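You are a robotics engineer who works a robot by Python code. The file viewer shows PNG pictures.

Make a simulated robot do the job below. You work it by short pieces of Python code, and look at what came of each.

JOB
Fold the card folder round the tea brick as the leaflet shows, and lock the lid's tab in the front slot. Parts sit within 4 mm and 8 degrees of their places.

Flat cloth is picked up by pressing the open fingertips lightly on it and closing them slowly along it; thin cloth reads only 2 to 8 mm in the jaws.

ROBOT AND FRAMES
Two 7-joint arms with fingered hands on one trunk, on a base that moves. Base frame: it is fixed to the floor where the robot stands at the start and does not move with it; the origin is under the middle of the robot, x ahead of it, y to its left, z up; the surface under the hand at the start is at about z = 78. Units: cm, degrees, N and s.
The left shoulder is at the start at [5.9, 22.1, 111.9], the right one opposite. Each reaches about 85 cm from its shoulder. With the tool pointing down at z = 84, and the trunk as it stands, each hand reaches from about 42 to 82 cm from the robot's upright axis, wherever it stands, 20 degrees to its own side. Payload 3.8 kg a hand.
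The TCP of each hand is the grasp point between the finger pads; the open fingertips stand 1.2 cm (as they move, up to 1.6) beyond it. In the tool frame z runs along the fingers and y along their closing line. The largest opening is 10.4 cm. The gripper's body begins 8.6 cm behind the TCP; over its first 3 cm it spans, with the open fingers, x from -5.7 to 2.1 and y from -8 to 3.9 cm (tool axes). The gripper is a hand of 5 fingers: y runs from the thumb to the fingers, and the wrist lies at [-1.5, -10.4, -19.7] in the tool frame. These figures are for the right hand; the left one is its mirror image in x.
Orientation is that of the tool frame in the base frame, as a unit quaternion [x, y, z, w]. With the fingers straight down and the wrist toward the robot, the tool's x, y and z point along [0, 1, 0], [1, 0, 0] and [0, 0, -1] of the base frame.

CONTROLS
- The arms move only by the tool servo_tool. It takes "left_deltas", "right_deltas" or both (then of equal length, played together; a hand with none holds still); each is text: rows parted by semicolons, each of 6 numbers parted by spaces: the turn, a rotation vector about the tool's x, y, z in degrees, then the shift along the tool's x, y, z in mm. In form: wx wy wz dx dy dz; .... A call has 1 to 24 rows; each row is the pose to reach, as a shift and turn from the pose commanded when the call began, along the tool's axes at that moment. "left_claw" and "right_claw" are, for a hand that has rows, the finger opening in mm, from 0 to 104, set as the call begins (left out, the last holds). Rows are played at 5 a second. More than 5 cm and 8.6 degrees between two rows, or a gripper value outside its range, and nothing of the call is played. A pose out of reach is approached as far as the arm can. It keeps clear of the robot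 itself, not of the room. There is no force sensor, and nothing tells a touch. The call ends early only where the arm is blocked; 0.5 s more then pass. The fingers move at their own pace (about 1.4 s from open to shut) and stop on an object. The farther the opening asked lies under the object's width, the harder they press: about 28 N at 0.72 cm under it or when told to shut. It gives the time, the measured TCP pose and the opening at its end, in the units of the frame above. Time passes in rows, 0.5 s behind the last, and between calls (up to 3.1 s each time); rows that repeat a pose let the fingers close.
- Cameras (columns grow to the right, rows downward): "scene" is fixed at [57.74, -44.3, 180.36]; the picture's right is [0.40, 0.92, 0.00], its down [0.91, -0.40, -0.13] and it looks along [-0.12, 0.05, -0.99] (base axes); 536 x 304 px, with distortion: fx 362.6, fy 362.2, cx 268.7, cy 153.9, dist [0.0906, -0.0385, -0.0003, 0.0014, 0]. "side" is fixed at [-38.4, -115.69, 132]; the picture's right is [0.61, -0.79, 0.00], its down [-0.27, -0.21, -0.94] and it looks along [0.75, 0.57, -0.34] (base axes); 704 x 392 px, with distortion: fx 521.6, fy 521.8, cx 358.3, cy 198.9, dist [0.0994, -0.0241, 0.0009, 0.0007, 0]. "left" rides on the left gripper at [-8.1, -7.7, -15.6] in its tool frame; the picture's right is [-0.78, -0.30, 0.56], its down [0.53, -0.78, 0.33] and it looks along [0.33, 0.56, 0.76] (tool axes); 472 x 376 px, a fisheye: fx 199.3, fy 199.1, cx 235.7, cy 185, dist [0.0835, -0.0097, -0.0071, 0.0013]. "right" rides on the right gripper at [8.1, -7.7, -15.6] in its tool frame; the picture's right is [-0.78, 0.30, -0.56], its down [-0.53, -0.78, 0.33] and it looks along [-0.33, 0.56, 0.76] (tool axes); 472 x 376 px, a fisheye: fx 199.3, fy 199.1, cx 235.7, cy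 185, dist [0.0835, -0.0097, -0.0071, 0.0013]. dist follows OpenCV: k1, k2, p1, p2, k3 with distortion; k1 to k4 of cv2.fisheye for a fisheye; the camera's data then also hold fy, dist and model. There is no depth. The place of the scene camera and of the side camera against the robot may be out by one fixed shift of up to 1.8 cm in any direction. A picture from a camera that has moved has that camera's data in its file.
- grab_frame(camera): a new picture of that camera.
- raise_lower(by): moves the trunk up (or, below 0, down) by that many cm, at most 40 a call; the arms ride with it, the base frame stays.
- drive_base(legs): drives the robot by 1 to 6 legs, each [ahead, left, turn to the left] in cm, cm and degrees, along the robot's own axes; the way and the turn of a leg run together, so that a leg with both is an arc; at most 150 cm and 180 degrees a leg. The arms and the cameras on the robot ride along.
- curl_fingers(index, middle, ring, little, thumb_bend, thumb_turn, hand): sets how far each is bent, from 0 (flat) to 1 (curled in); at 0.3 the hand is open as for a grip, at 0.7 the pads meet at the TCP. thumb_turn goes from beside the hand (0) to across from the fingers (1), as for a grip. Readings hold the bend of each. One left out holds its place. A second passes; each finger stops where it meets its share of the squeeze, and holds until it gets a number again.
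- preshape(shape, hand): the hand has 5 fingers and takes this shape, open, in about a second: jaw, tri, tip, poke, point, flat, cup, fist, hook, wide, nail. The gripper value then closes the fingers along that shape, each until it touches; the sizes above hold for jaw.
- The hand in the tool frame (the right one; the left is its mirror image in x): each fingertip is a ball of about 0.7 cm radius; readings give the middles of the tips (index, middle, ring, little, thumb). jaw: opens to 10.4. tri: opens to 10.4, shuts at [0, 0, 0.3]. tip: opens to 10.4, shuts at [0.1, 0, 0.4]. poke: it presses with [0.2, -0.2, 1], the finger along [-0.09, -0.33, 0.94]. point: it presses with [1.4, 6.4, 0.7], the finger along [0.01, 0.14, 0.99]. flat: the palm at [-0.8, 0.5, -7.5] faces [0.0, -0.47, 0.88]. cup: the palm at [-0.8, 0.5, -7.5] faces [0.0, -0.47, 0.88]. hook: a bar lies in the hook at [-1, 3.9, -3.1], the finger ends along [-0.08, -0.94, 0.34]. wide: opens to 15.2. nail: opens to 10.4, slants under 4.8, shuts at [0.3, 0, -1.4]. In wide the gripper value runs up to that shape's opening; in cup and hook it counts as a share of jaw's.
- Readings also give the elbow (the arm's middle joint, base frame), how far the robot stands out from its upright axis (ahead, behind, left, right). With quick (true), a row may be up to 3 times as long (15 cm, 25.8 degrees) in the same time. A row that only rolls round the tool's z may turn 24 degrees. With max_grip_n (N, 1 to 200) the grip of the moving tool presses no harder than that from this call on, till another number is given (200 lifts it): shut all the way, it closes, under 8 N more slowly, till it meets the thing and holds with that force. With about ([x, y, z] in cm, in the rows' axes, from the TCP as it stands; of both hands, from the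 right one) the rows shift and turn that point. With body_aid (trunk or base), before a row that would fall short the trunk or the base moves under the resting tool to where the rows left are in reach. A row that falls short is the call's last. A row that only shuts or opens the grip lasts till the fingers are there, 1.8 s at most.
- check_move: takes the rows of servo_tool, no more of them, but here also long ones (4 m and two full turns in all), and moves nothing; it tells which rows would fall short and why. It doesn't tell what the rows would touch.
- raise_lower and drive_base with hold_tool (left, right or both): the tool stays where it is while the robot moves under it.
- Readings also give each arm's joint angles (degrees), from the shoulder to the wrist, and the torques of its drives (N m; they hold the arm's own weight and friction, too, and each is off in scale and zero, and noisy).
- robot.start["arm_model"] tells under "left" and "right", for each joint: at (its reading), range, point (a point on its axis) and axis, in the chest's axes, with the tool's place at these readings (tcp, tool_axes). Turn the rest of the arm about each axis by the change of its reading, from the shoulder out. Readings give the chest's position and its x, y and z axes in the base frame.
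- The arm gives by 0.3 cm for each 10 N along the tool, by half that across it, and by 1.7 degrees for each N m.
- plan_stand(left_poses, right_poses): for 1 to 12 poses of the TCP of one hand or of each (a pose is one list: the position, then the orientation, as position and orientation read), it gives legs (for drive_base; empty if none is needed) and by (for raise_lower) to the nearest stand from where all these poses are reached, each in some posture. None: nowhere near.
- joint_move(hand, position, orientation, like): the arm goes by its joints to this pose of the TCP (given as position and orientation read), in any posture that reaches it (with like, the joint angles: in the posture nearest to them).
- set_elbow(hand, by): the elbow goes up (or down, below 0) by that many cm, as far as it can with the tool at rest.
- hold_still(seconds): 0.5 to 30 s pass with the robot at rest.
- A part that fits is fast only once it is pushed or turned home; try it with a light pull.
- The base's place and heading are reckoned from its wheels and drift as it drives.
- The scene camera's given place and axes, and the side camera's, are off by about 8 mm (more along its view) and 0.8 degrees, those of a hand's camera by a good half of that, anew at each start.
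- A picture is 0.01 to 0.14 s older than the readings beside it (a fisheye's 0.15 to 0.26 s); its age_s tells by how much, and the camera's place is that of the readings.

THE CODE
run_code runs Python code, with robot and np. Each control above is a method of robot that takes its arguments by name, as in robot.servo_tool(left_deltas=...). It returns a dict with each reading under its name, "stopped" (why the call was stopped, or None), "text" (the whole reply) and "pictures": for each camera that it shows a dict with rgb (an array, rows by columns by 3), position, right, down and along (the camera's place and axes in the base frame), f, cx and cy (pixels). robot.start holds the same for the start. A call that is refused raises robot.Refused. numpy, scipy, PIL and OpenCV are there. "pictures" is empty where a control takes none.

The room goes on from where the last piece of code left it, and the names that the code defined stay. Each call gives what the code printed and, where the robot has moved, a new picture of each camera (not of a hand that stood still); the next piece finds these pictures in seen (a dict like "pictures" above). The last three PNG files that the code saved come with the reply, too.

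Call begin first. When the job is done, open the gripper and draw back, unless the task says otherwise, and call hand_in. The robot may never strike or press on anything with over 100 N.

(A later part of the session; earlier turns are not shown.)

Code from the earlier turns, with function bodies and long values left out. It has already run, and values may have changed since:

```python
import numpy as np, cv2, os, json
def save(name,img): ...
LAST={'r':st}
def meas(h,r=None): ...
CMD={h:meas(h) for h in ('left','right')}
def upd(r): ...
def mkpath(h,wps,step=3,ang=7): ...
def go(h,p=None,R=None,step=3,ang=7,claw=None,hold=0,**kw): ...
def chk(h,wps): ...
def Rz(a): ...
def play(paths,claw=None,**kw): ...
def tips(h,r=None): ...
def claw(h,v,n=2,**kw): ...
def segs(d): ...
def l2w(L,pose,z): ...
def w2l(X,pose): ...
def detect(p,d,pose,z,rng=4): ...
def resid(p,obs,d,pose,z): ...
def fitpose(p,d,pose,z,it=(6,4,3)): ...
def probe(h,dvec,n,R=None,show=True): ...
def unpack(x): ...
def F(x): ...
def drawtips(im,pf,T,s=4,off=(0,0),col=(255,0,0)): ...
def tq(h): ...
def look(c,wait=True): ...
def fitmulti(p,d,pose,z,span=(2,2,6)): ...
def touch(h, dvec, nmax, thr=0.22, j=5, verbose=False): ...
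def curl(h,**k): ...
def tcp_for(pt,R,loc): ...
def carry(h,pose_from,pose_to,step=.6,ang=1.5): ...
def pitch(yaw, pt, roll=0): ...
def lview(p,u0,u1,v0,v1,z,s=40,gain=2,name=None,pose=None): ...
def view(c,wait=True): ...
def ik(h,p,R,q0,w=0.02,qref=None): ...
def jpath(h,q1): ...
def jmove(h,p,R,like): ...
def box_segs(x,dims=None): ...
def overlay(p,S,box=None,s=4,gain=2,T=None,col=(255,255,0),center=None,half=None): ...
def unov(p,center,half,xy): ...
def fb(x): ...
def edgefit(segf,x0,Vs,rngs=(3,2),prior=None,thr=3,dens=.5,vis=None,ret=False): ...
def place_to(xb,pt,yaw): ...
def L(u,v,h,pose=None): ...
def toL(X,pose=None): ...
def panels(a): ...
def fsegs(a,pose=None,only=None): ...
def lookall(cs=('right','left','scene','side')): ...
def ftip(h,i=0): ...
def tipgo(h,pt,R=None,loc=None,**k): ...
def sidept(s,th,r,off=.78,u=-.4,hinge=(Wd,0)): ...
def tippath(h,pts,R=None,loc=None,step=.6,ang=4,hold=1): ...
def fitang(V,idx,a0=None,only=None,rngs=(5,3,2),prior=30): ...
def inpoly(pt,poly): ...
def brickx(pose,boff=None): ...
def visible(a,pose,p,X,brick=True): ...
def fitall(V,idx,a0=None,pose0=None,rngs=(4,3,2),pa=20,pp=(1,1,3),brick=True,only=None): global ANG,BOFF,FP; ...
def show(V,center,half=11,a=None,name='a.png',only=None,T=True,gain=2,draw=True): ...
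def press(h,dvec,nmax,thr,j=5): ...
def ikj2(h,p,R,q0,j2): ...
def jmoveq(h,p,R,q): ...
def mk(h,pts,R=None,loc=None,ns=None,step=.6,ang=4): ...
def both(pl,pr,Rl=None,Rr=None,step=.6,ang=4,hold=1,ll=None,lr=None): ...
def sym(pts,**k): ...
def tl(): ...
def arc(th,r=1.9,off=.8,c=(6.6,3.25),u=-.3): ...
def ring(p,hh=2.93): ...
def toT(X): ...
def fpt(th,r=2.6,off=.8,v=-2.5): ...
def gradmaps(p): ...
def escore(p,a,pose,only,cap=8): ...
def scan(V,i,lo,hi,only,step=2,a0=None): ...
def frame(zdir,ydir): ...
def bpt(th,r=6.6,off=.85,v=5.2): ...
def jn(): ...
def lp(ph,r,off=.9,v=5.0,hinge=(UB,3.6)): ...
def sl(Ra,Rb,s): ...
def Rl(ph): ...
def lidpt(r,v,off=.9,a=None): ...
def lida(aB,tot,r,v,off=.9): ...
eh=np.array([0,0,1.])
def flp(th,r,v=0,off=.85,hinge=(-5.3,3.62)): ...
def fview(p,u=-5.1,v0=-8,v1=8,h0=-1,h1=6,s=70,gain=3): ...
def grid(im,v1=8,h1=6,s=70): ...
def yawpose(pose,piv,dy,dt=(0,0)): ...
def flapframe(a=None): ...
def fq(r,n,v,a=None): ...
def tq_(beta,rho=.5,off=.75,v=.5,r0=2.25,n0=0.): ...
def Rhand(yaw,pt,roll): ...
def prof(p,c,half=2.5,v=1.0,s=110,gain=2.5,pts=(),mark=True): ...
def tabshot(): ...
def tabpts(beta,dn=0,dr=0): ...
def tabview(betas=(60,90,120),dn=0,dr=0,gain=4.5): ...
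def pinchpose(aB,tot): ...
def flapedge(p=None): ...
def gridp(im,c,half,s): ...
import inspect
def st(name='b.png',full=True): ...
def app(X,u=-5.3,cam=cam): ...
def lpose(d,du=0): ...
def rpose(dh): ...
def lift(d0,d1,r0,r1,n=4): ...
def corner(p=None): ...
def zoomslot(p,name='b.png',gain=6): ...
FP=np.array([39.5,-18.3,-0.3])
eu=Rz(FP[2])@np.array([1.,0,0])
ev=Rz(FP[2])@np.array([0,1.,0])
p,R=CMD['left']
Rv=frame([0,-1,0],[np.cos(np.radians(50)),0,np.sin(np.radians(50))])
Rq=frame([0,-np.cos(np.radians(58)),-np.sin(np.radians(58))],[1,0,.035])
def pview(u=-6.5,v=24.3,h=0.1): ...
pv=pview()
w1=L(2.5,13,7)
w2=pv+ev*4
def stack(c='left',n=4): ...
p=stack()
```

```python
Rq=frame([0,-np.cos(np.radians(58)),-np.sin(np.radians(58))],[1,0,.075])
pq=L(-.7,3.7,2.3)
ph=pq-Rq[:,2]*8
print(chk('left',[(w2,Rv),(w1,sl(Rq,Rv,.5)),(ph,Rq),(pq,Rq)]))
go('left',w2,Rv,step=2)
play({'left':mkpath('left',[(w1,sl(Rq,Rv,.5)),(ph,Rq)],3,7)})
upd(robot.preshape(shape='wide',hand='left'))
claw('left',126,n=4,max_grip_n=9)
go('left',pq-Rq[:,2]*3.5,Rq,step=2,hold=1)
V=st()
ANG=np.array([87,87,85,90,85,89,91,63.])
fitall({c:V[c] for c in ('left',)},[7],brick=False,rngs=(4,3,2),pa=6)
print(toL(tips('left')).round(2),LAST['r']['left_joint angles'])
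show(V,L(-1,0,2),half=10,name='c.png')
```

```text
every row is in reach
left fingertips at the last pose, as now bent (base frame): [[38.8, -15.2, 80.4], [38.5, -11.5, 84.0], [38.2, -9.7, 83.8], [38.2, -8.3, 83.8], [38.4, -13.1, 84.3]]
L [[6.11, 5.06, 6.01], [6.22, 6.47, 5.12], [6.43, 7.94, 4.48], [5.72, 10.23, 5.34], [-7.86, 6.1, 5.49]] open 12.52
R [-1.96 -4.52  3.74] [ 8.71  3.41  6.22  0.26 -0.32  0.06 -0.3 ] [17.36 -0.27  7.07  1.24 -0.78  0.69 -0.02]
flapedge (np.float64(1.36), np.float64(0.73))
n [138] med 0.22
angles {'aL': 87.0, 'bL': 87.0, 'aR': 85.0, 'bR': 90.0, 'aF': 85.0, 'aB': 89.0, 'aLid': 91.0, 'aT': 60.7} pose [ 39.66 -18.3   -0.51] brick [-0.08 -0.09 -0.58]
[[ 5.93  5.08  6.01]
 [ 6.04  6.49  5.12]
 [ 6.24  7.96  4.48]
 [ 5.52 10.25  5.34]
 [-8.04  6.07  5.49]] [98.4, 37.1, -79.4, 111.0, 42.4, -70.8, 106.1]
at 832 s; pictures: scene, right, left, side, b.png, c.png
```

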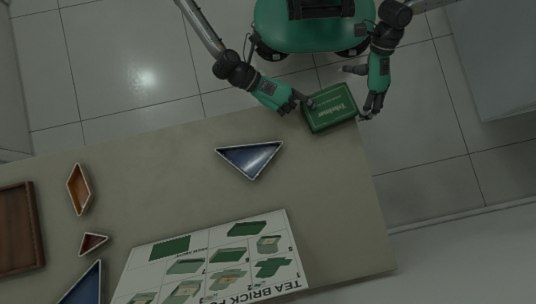

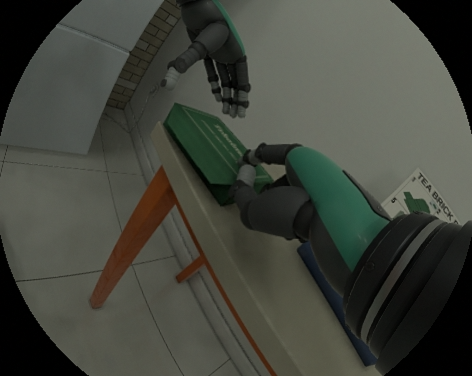

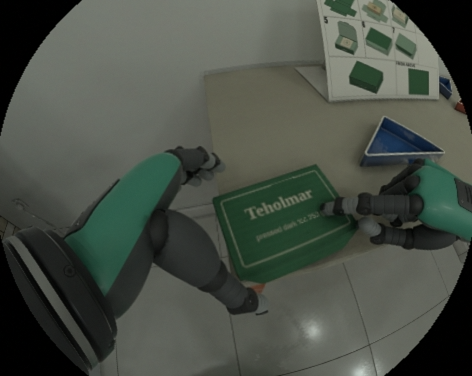

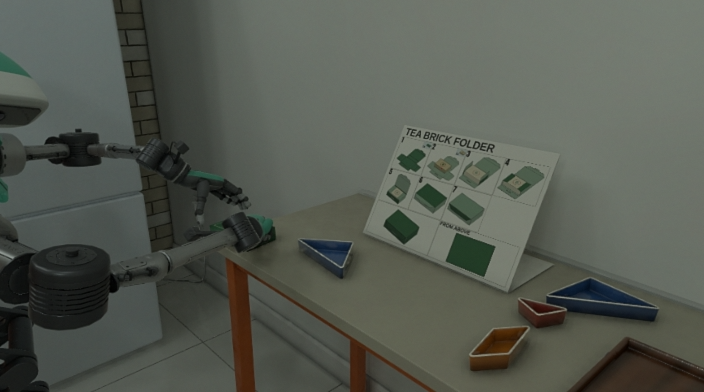

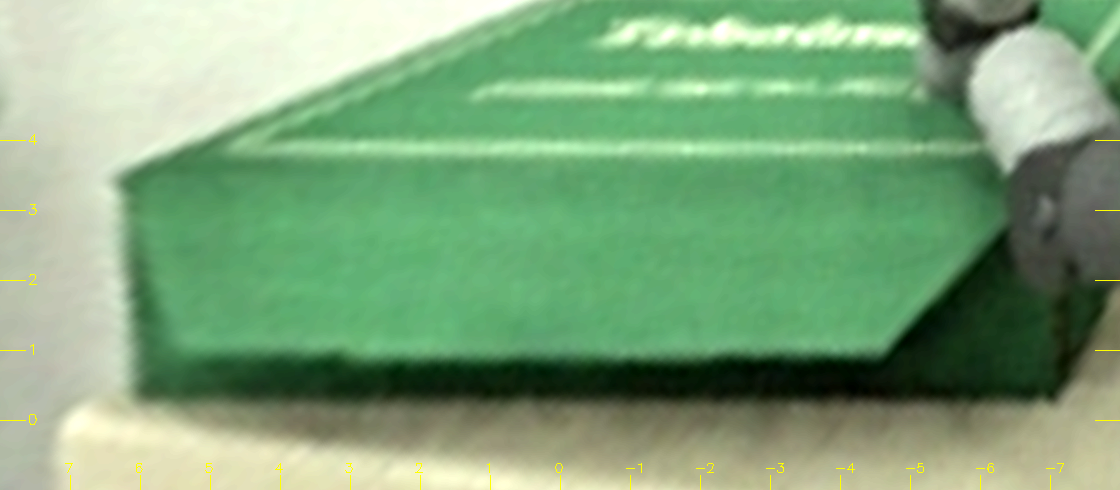

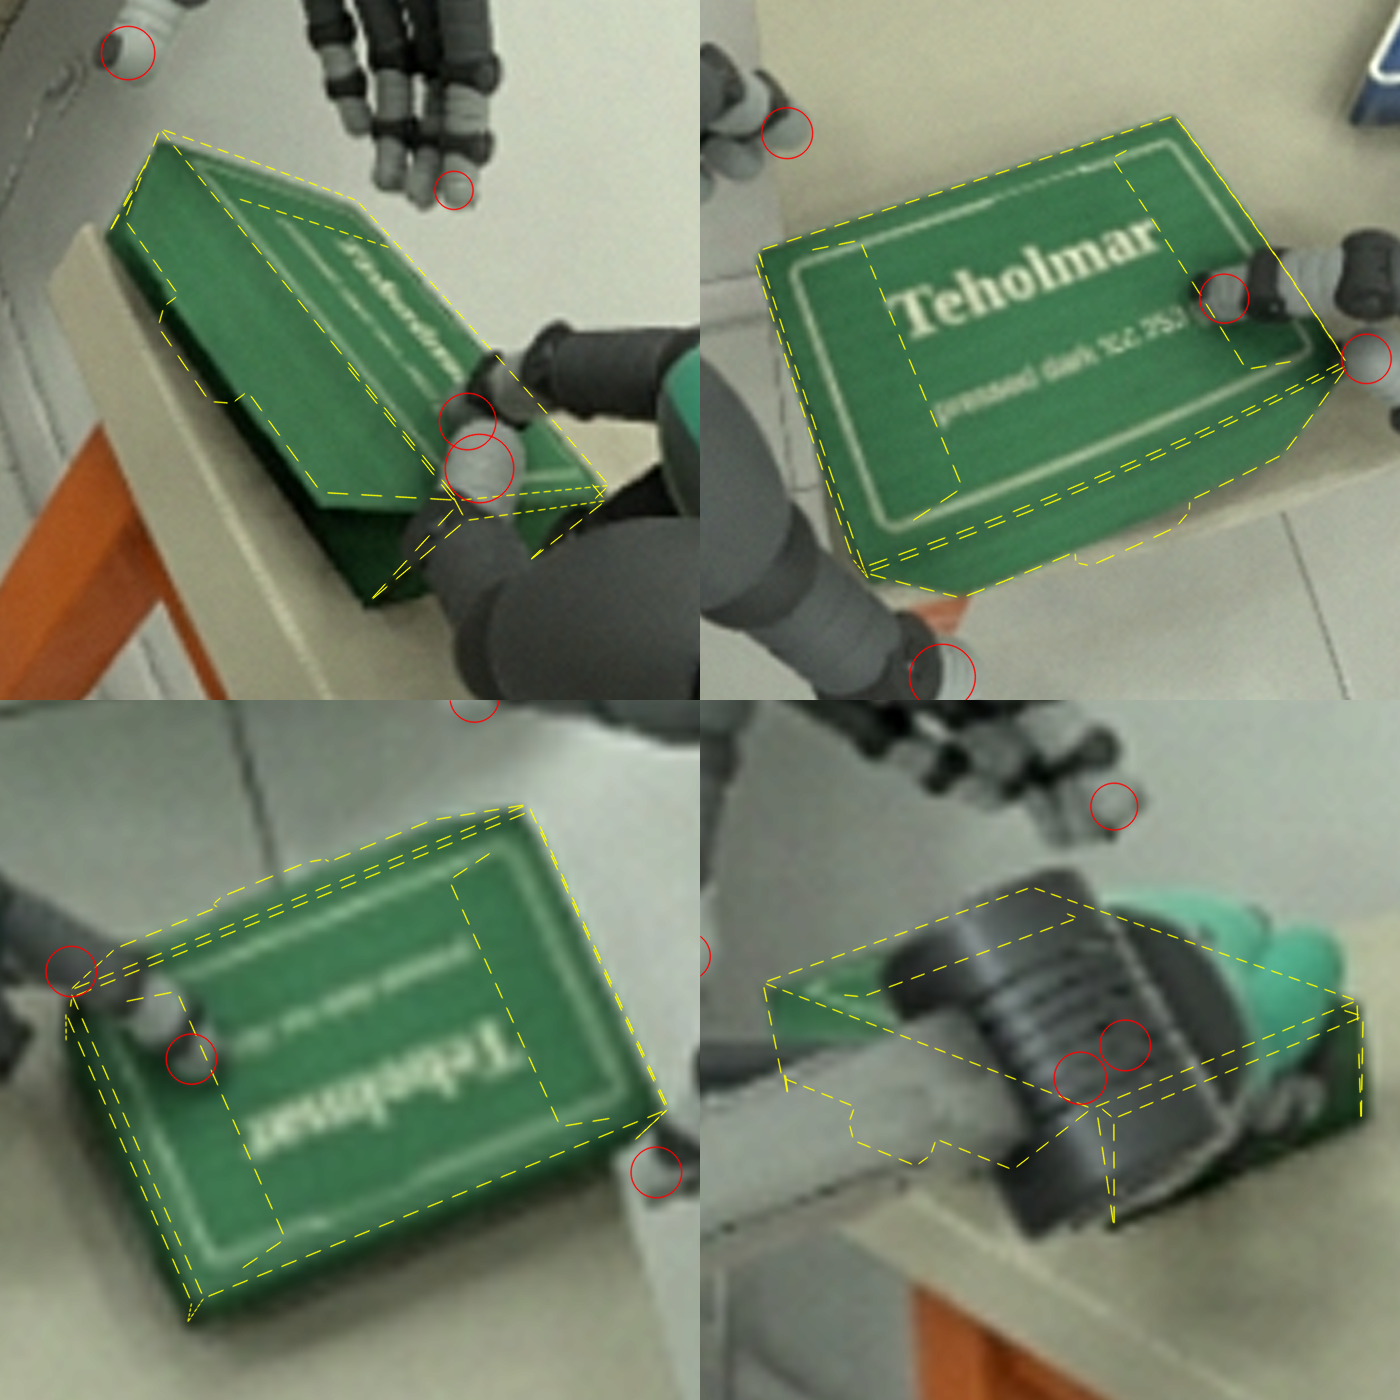

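```python
eu=Rz(FP[2])@np.array([1.,0,0]);ev=Rz(FP[2])@np.array([0,1.,0])
pq=L(-.55,3.7,2.3)
go('left',pq,Rq,step=.8,hold=1)
print(toL(tips('left')).round(2),corner())
claw('left',110,n=5,max_grip_n=6)
print(toL(tips('left')).round(2),corner())
go('left',pq+eu*.15,Rq,step=.3)
claw('left',100,n=6,max_grip_n=6)
V=st();print(corner(V['right']))
FPk=FP.copy();fitall({c:V[c] for c in ('left',)},[7],brick=False,rngs=(4,3,2),pa=20);FP=FPk
```

```text
[[ 6.26  3.23  2.86]
 [ 6.37  4.64  1.97]
 [ 6.58  6.1   1.33]
 [ 5.86  8.39  2.19]
 [-7.7   4.21  2.34]] {'gap': 0.64, 'hb': 0.21, 'diag': [-4.95, -5.22, -5.5]}
[[ 5.58  3.    2.52]
 [ 5.61  4.32  1.49]
 [ 5.73  5.95  0.98]
 [ 5.49  8.29  1.78]
 [-6.89  3.92  2.06]] {'gap': 0.66, 'hb': 0.21, 'diag': [-4.96, -5.26, -5.56]}
L [[5.23, 2.68, 2.35], [5.1, 4.03, 1.4], [5.08, 5.66, 0.83], [4.89, 7.91, 1.52], [-6.39, 3.65, 2.08]] open 9.88
R [-2.23 -4.38  3.82] [ 8.99  2.9   6.35  0.4  -0.25  0.15 -0.27] [17.17 -0.19  6.64  0.54 -0.86  0.55 -0.07]
flapedge (np.float64(1.29), np.float64(0.62))
{'gap': 0.69, 'hb': 0.16, 'diag': [-5.09, -5.35, -5.62]}
n [106] med 0.17
angles {'aL': 87.0, 'bL': 87.0, 'aR': 85.0, 'bR': 90.0, 'aF': 85.0, 'aB': 89.0, 'aLid': 91.0, 'aT': 68.8} pose [ 39.49 -18.42  -0.55] brick [-0.08 -0.09 -0.58]
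at 840 s; pictures: scene, left, side, b.png, c.png
```

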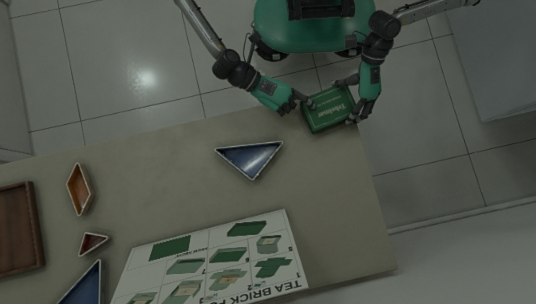

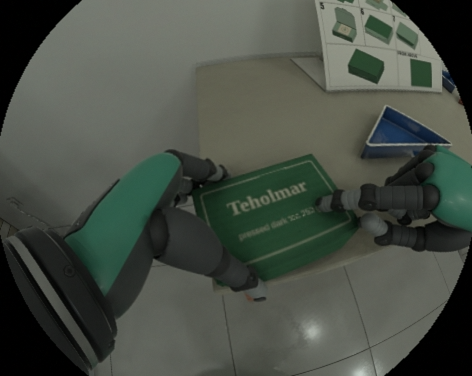

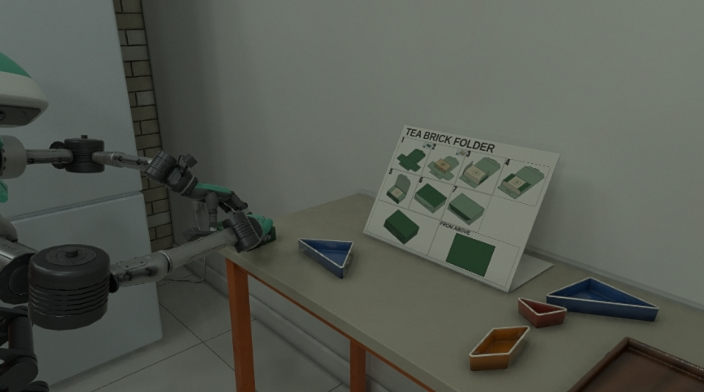

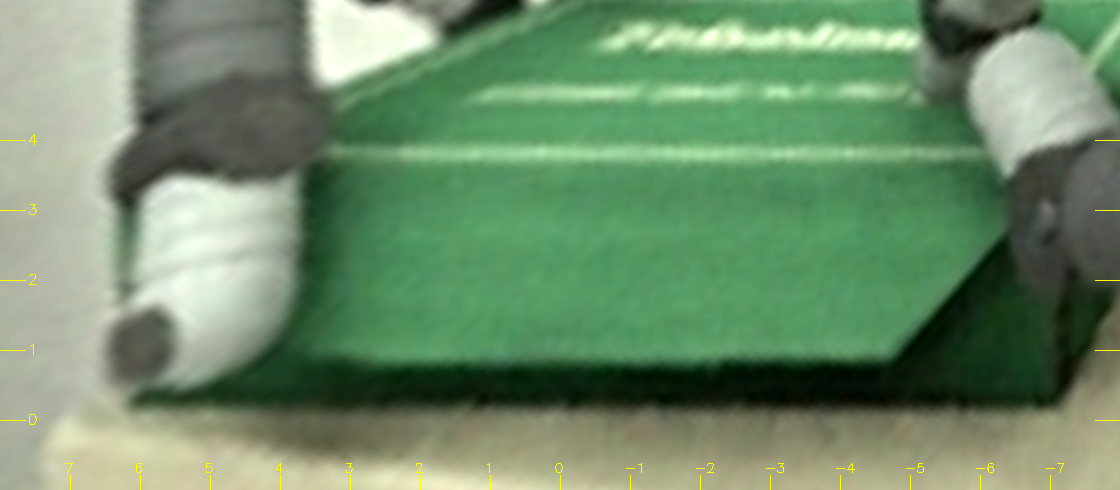

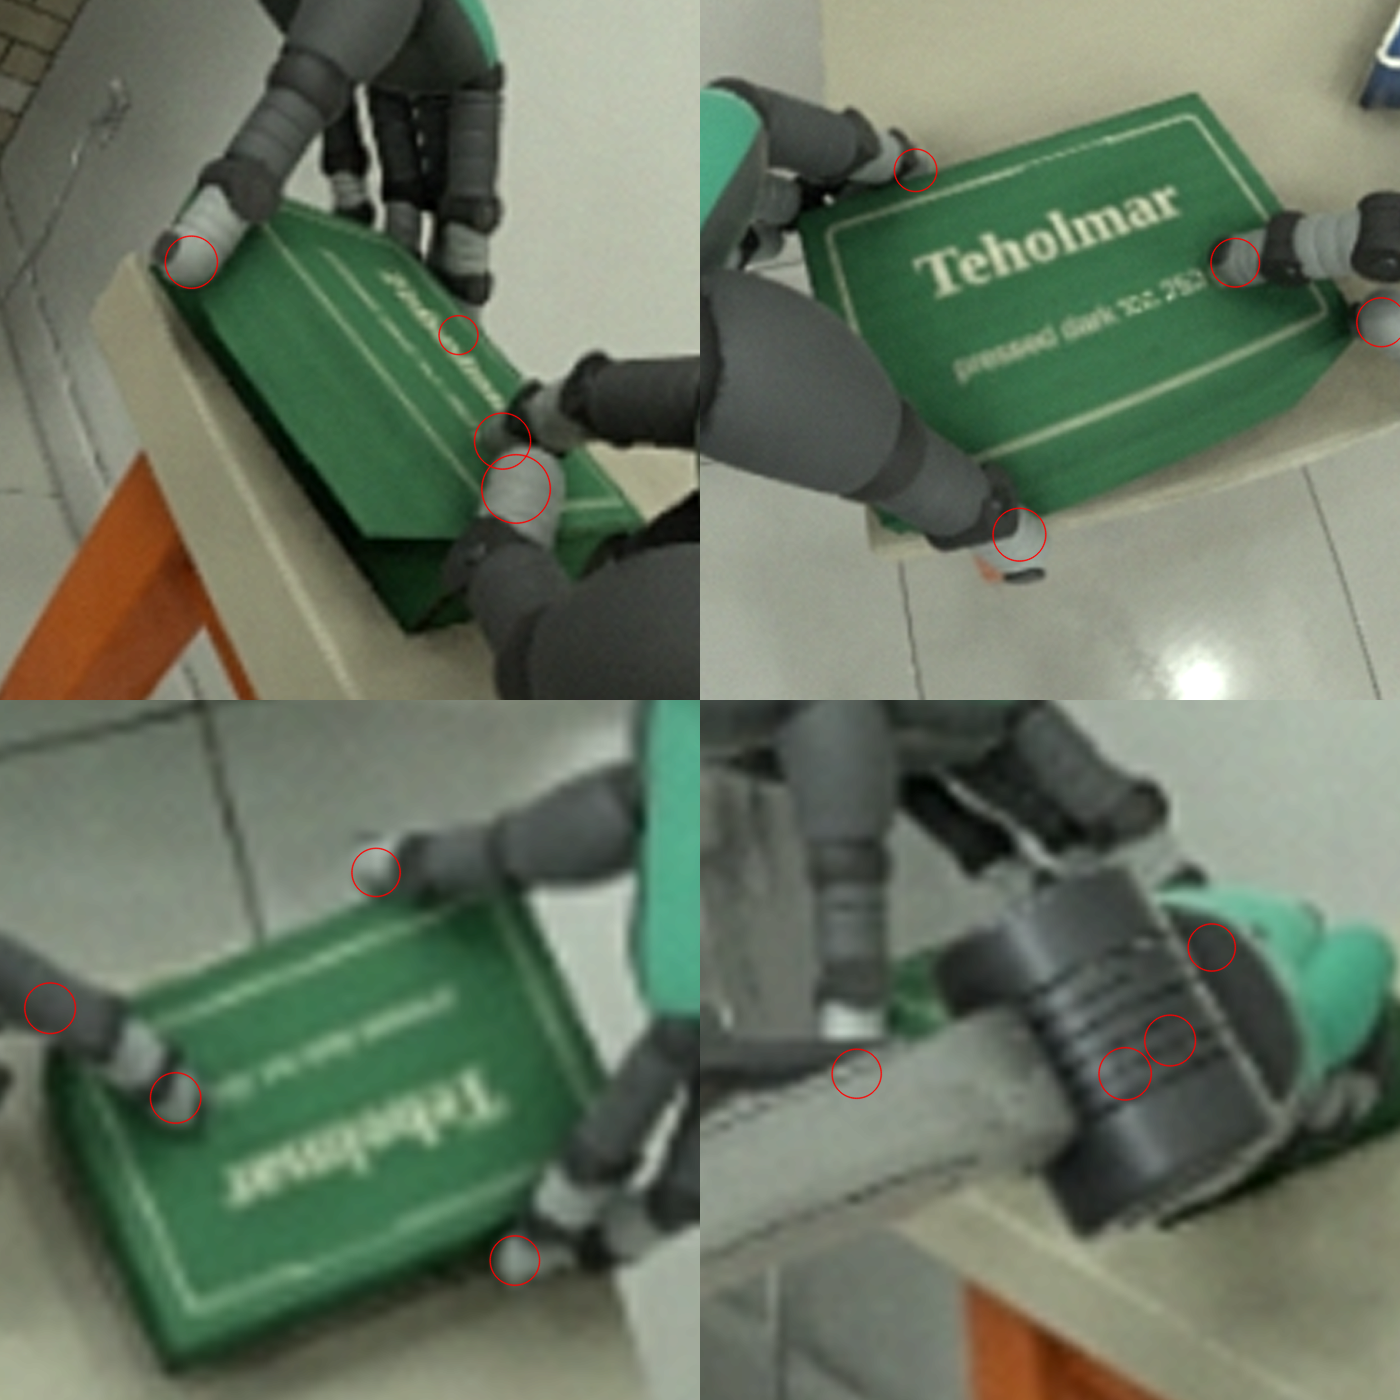

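```python
go('left',pq+eu*.25,Rq,step=.3)
claw('left',80,n=8,max_grip_n=6)
V=st();print(corner(V['right']))
def fitflap(V,cams=('left',)):
    global FP
    FPk=FP.copy();fitall({c:V[c] for c in cams},[7],brick=False,rngs=(4,3,2),pa=30);FP=FPk
fitflap(V)
```

```text
L [[4.96, 2.64, 2.33], [4.96, 4.23, 1.45], [4.95, 5.74, 1.0], [4.61, 7.74, 1.42], [-6.02, 3.6, 1.96]] open 9.42
R [-2.22 -4.38  3.85] [ 8.33  3.37  6.29  0.53 -0.27  0.18 -0.33] [17.    0.01  6.72  0.45 -0.96  0.44 -0.02]
flapedge (np.float64(1.45), np.float64(0.69))
{'gap': 0.81, 'hb': 0.22, 'diag': [-5.2, -5.49, -5.74]}
n [101] med 0.2
angles {'aL': 87.0, 'bL': 87.0, 'aR': 85.0, 'bR': 90.0, 'aF': 85.0, 'aB': 89.0, 'aLid': 91.0, 'aT': 69.7} pose [ 39.63 -18.34  -0.53] brick [-0.08 -0.09 -0.58]
at 843 s; pictures: scene, right, left, side, b.png, c.png
```

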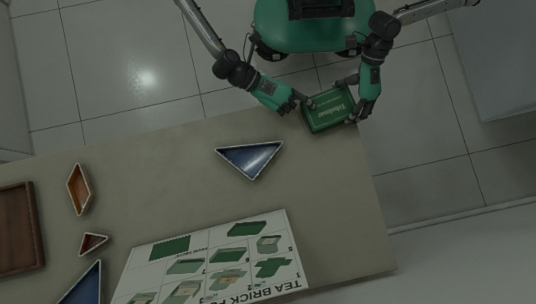

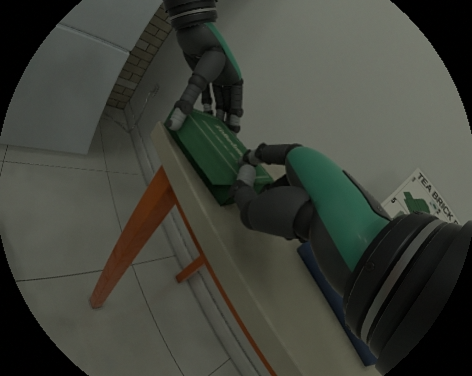

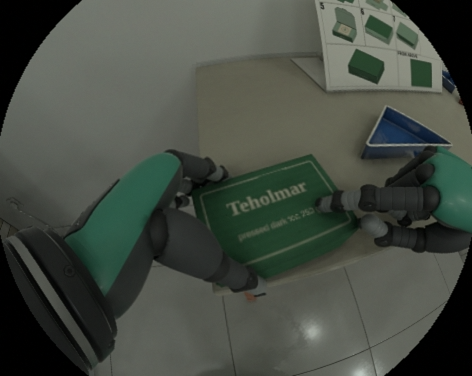

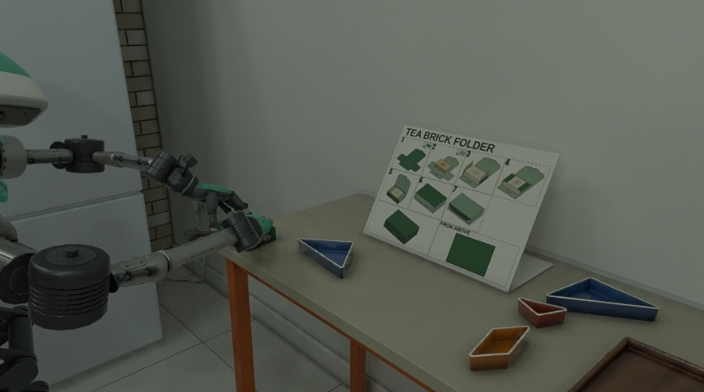

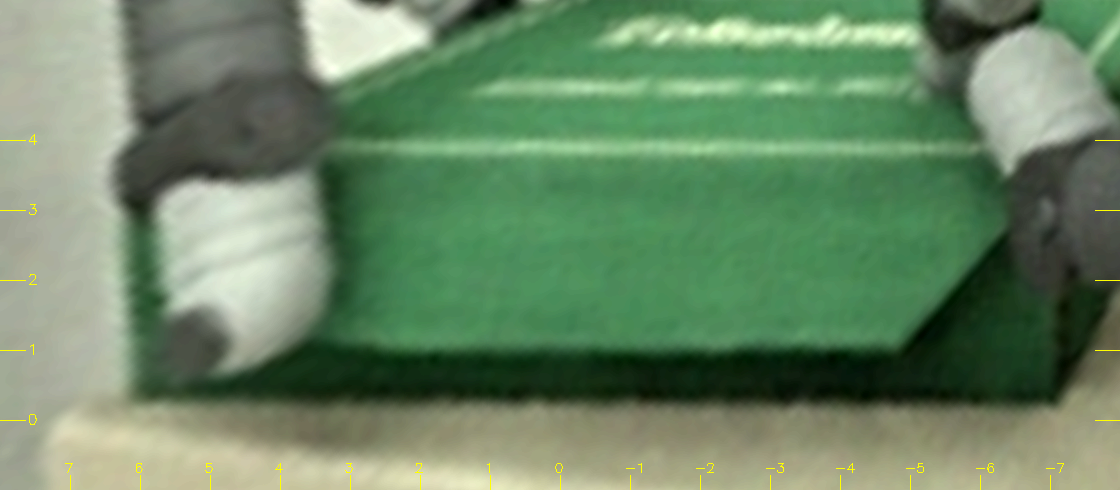

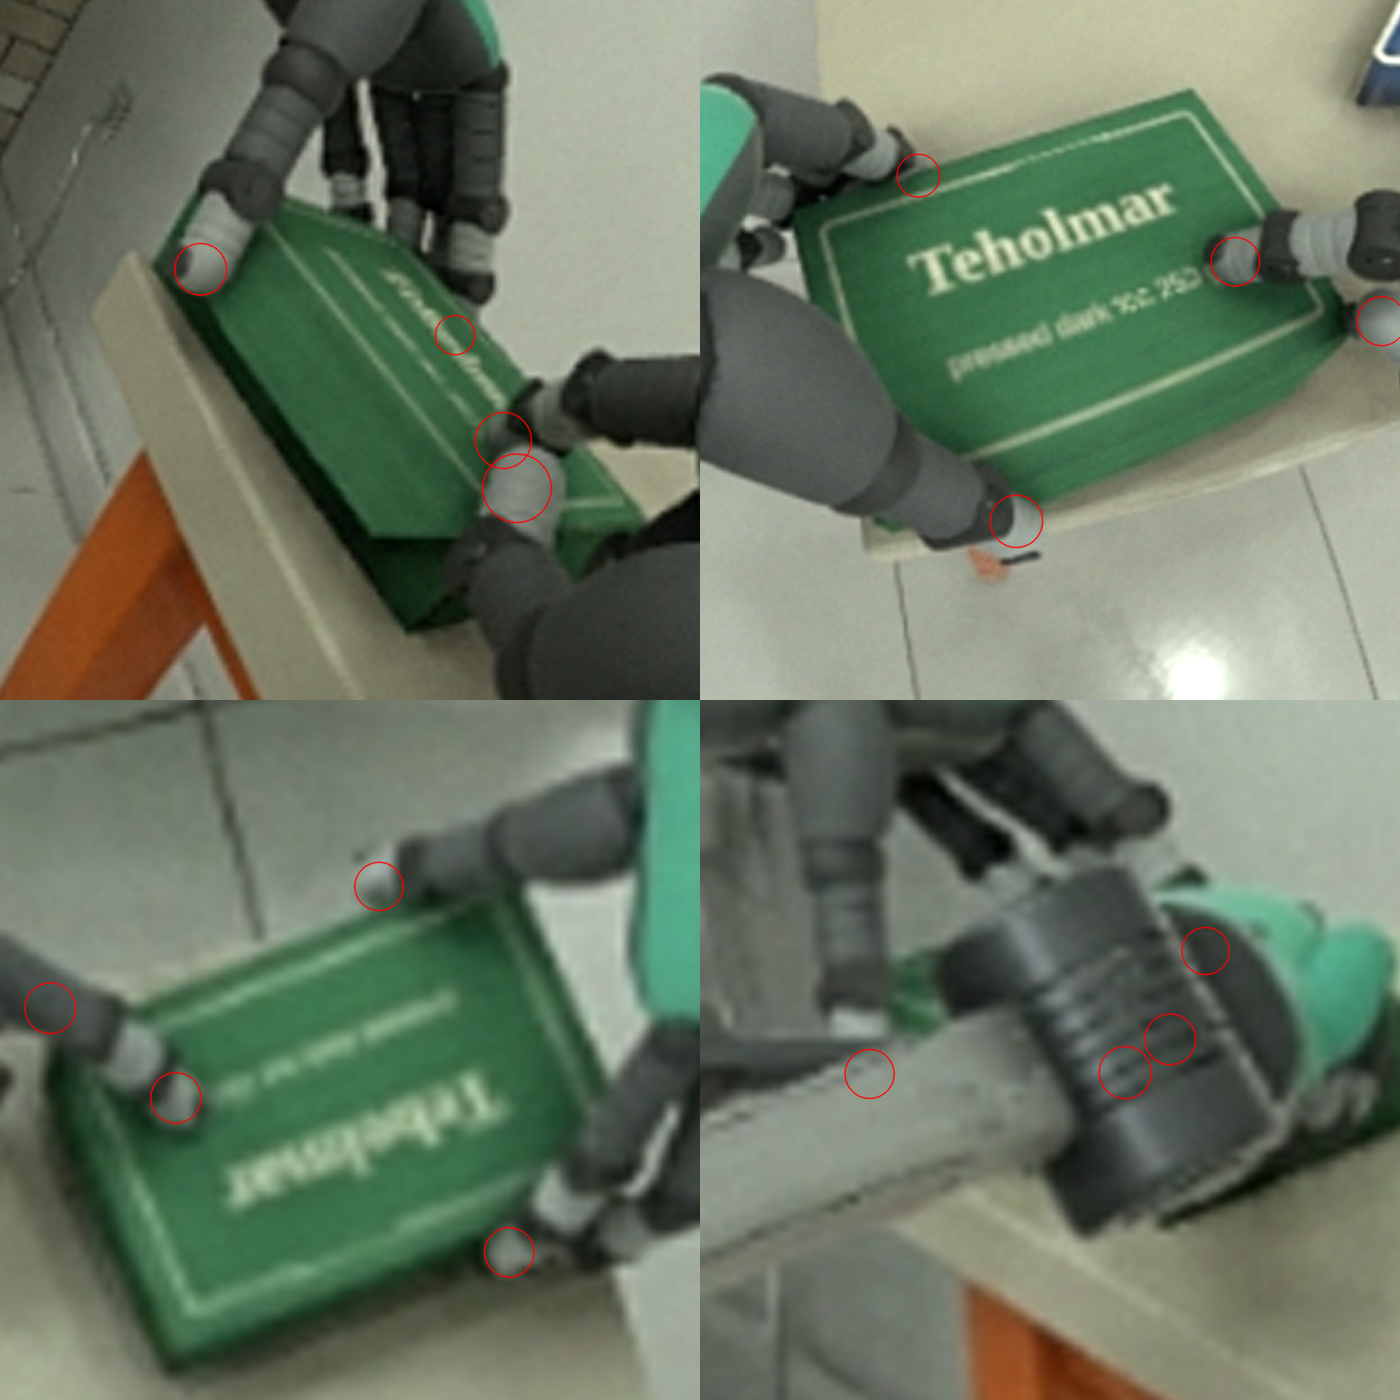

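```python
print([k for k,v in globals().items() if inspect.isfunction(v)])
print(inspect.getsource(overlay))
c=L(-5.7,4,2.8)
S=[]
t=tips('left')[4];R=meas('left')[1]
S=[(t,t-R[:,2]*3),(L(-5.2,6.82,3.25),L(-5.2,0,3.25))]
ims=[overlay(V[k],S,center=c,half=4.5,T=tips('left')[[4]],gain=2.2) for k in ('right','left','scene','side')]
save('c.png',np.vstack([np.hstack(ims[:2]),np.hstack(ims[2:])]))
print(ftip('left',4),LAST['r']['left_bend'])
```

```text
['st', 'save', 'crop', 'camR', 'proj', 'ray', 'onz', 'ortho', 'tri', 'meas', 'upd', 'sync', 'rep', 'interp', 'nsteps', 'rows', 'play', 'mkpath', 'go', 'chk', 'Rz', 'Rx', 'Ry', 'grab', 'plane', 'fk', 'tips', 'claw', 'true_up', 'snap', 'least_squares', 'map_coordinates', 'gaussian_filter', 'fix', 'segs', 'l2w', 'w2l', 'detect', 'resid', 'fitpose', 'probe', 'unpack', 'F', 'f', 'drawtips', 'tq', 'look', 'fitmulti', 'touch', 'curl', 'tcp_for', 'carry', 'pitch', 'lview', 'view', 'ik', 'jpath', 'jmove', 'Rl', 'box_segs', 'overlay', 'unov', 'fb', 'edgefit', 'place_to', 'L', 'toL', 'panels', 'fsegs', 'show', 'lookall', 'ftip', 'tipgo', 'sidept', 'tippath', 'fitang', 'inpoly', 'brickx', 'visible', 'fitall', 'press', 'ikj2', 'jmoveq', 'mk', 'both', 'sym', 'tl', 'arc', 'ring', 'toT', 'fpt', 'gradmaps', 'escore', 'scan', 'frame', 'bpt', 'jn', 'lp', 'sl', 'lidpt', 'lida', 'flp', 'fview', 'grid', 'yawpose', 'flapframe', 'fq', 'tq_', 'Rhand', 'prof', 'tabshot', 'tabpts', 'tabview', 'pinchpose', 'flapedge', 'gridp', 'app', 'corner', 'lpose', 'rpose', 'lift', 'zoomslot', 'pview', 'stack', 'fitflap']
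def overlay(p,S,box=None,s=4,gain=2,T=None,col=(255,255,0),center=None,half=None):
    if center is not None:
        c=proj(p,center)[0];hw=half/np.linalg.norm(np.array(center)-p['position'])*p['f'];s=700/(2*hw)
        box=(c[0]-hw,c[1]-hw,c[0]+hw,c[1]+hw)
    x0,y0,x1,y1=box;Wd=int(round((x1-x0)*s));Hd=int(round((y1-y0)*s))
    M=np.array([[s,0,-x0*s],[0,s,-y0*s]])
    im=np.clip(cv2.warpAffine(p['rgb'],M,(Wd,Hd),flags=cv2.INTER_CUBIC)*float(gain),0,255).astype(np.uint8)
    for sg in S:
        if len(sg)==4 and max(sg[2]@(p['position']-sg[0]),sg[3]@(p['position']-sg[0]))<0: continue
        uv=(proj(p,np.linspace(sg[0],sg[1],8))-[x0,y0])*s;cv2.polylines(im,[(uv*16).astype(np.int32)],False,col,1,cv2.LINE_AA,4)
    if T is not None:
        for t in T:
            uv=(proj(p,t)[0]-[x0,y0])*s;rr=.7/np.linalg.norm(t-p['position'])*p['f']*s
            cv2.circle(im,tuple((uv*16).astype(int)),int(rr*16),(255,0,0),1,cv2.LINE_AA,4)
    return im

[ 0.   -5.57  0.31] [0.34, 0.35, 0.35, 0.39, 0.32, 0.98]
at 843 s; pictures: c.png
```

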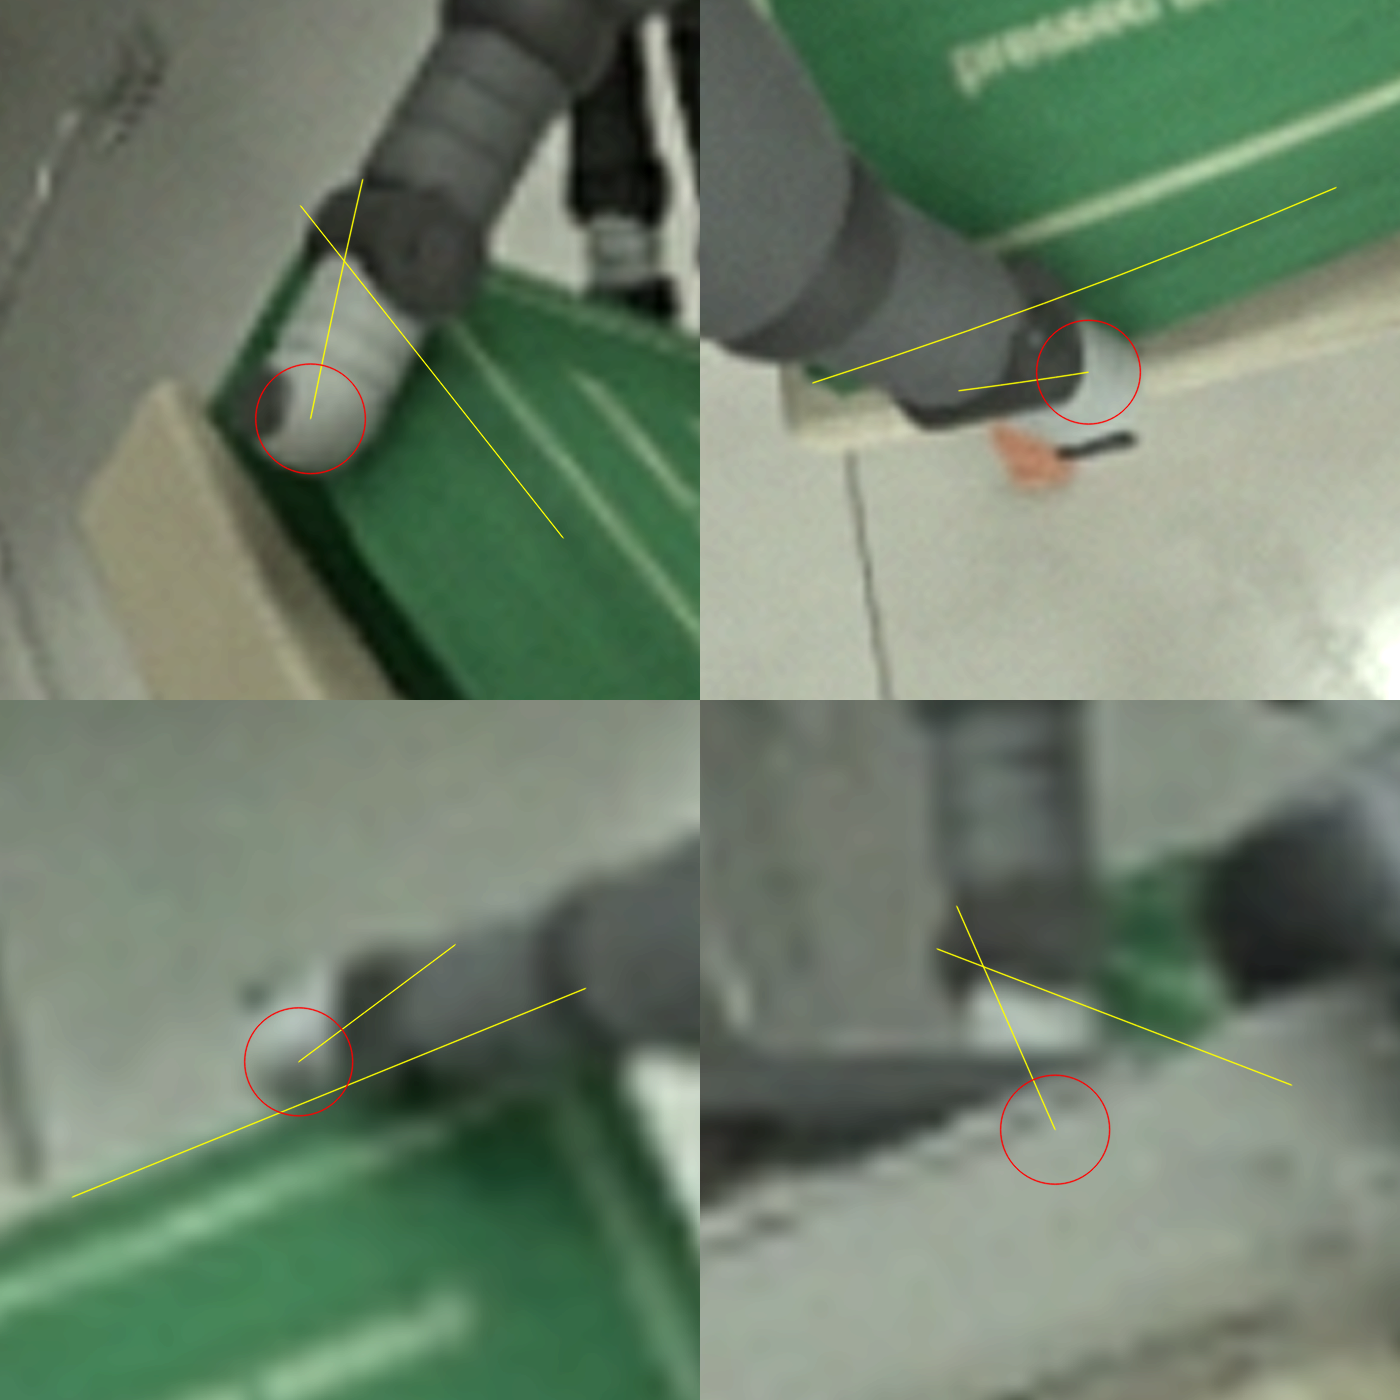

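```python
claw('left',124,n=4,max_grip_n=9)
print(corner())
go('left',CMD['left'][0]-Rq[:,2]*8,Rq,step=1.5)
upd(robot.preshape(shape='poke',hand='left'))
print(corner(), np.array(LAST['r']['left_fingertips']))
LOC=np.array([-.21,.05,.3])
for yaw in (-25,-35,-45):
  for pt in (15,25):
    Rk=pitch(yaw,pt)
    pk=L(-6.6,0,1.5)-Rk@LOC
    wa=L(-8,12,9);wb=pk-eu*5+eh*1
    print(yaw,pt,toL(pk+Rk@np.array([-8.1,-7.7,-15.6])).round(1),chk('left',[(wa,sl(Rq,Rk,.5)),(wb,Rk),(pk,Rk),(pk+eu*1.2,Rk)])[:200])
```

```text
{'gap': 0.67, 'hb': 0.24, 'diag': [-5.02, -5.34, -5.57]}
{'gap': 0.69, 'hb': 0.23, 'diag': [-5.01, -5.29, -5.58]} [[-0.21  0.09  0.33]
 [ 0.86 -0.39 -4.73]
 [ 2.47 -0.69 -5.5 ]
 [ 3.66 -0.95 -6.24]
 [-0.68 -0.33 -4.07]]
-25 15 [[-20.4  -2.4  14.9]] every row is in reach
left fingertips at the last pose, as now bent (base frame): [[34.2, -18.4, 79.7], [33.1, -16.7, 84.4], [33.3, -15.1, 85.1], [33.5, -13.8, 85.7], [32.6, -18.3, 83.8]]
-25 25 [[-22.4  -1.5  12.6]] every row is in reach
left fingertips at the last pose, as now bent (base frame): [[34.2, -18.4, 79.7], [32.4, -16.4, 84.0], [32.5, -14.7, 84.6], [32.6, -13.4, 85.2], [32.0, -18.0, 83.5]]
-35 15 [[-20.6   0.1  14.9]] every row is in reach
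left fingertips at the last pose, as now bent (base frame): [[34.2, -18.4, 79.7], [33.4, -16.5, 84.4], [33.9, -14.9, 85.1], [34.3, -13.8, 85.7], [32.7, -18.0, 83.8]]
-35 25 [[-22.4   1.3  12.6]] every row is in reach
left fingertips at the last pose, as now bent (base frame): [[34.2, -18.4, 79.7], [32.8, -16.1, 84.0], [33.2, -14.4, 84.6], [33.5, -13.2, 85.2], [32.1, -17.6, 83.5]]
-45 15 [[-20.4   2.5  14.9]] every row is in reach
left fingertips at the last pose, as now bent (base frame): [[34.2, -18.4, 79.7], [33.8, -16.4, 84.4], [34.5, -15.0, 85.1], [35.1, -13.8, 85.7], [32.8, -17.7, 83.8]]
-45 25 [[-21.9   4.   12.6]] every row is in reach
left fingertips at the last pose, as now bent (base frame): [[34.2, -18.4, 79.7], [33.2, -15.9, 84.0], [33.9, -14.3, 84.6], [34.4, -13.1, 85.2], [32.3, -17.2, 83.5]]
at 849 s; pictures: scene, left, side
```

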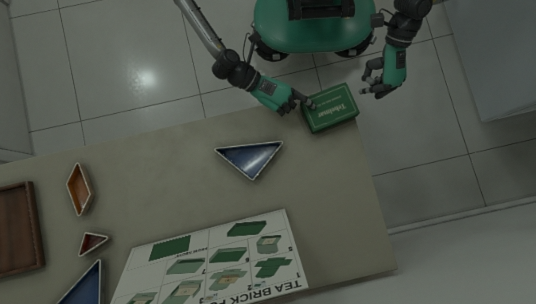

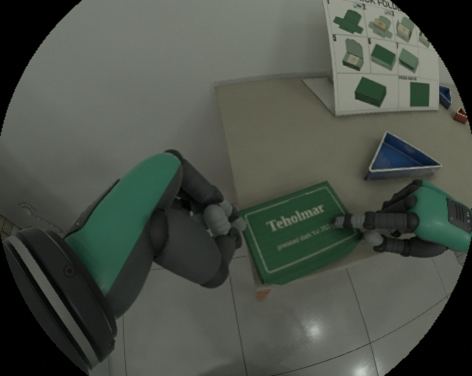

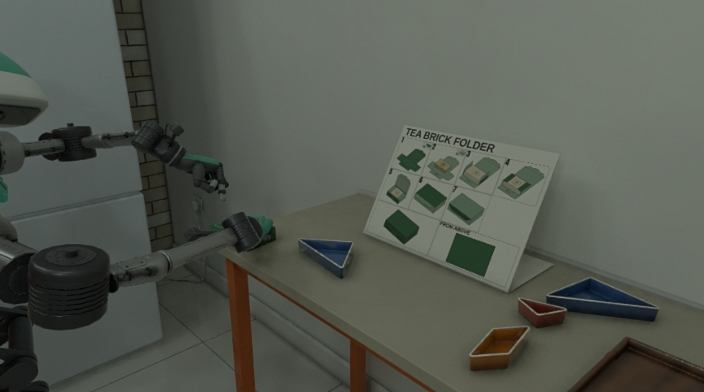

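```python
for yaw in (-30,-45):
  for pt in (55,70,80):
    Rk=pitch(yaw,pt)
    pk=L(-6.6,0,1.5)-Rk@LOC
    wa=L(-8,12,9);wb=pk-eu*5+eh*1
    t=chk('left',[(wa,sl(Rq,Rk,.5)),(wb,Rk),(pk,Rk),(pk+eu*1.2,Rk)])
    print(yaw,pt,'cam',toL(pk+Rk@np.array([-8.1,-7.7,-15.6])).round(1),'wrist',toL(pk+Rk@np.array([1.5,-10.4,-19.7])).round(1),t[:300])
pr,Rr=meas('right');print(toL(pr+Rr@np.array([8.1,-7.7,-15.6])),toL(pr+Rr@np.array([-1.5,-10.4,-19.7])),toL(tips('right')))
```

```text
-30 55 cam [[-25.7   1.7   4.3]] wrist [[-25.2  12.5   4.4]] every row is in reach
left fingertips at the last pose, as now bent (base frame): [[34.2, -18.4, 79.7], [31.0, -15.3, 82.2], [31.1, -13.5, 82.4], [31.1, -12.1, 82.6], [30.7, -16.9, 81.9]]
-30 70 cam [[-25.8   1.8  -0.3]] wrist [[-25.2  12.5  -1.5]] every row is in reach
left fingertips at the last pose, as now bent (base frame): [[34.2, -18.4, 79.7], [30.5, -15.0, 81.0], [30.6, -13.2, 81.0], [30.6, -11.8, 81.0], [30.3, -16.7, 80.8]]
-30 80 cam [[-25.3   1.5  -3.4]] wrist [[-24.5  12.1  -5.3]] every row is in reach
left fingertips at the last pose, as now bent (base frame): [[34.2, -18.4, 79.7], [30.4, -14.9, 80.1], [30.5, -13.1, 79.9], [30.5, -11.7, 79.9], [30.1, -16.6, 80.1]]
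-45 55 cam [[-24.6   6.6   4.3]] wrist [[-21.4  16.9   4.4]] every row is in reach
left fingertips at the last pose, as now bent (base frame): [[34.2, -18.4, 79.7], [31.9, -14.6, 82.2], [32.5, -12.9, 82.4], [32.8, -11.5, 82.6], [31.2, -16.1, 81.9]]
-45 70 cam [[-24.7   6.7  -0.3]] wrist [[-21.4  16.9  -1.5]] every row is in reach
left fingertips at the last pose, as now bent (base frame): [[34.2, -18.4, 79.7], [31.6, -14.2, 81.0], [32.1, -12.5, 81.0], [32.4, -11.1, 81.0], [30.8, -15.8, 80.8]]
-45 80 cam [[-24.3   6.3  -3.4]] wrist [[-20.7  16.3  -5.3]] every row is in reach
left fingertips at the last pose, as now bent (base frame): [[34.2, -18.4, 79.7], [31.5, -14.1, 80.1], [32.0, -12.4, 80.0], [32.3, -11.0, 79.9], [30.7, -15.7, 80.1]]
[[-21.46 -12.21  11.08]] [[-18.44 -22.3   13.39]] [[ -2.18  -4.31   3.87]
 [ -7.38 -11.89   5.6 ]
 [ -6.74 -13.34   5.95]
 [ -6.09 -14.48   6.21]
 [ -5.56  -6.75   4.72]]
at 849 s; pictures: scene, side
```

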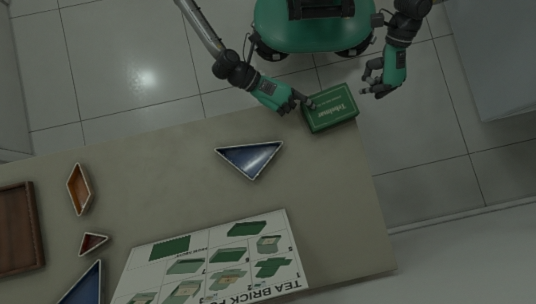

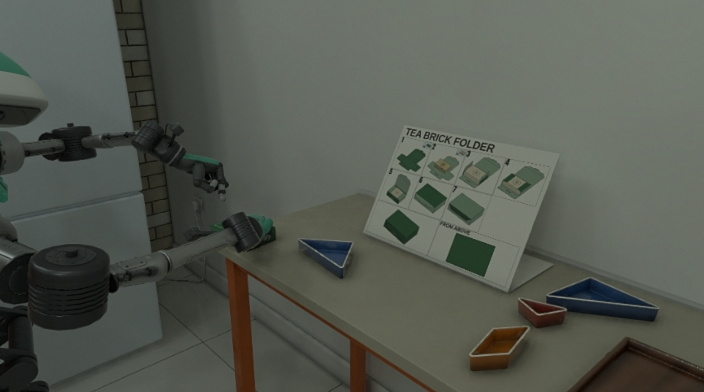

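```python
Rk=pitch(-40,75)
def kp(u,v,h): return L(u,v,h)-Rk@LOC
wa=L(-8,12,9);wb=kp(-11.5,1.5,2.8)
play({'left':mkpath('left',[(wa,sl(Rq,Rk,.5)),(wb,Rk)],3,6)})
go('left',kp(-9.5,1.0,2.2),Rk,step=1,hold=1)
V=lookall();V['left']=stack()
print(LAST['r']['left_joint angles'],toL(tips('left')).round(2),toL(V['left']['position']),tq('left'))
def zl(p,name='b.png',gain=5,u=-5.0):
    save(name,grid(fview(p,u=u,v0=-7.5,v1=7.5,h0=-1,h1=4,s=95,gain=gain),v1=7.5,h1=4,s=95))
zl(V['left'])
show(V,L(-3,0,2),half=10,name='c.png',draw=False)
```

```text
[86.6, 24.3, -112.8, 110.2, -57.6, -85.6, 114.2] [[ -9.57   0.88   2.29]
 [-12.75   4.9    3.14]
 [-12.35   6.67   3.05]
 [-12.2    8.08   2.99]
 [-13.23   3.39   3.03]] [[-27.76   5.55  -0.9 ]] [14.75 -1.63  5.71  2.95 -0.88 -0.08  0.05]
at 854 s; pictures: scene, right, left, side, b.png, c.png
```

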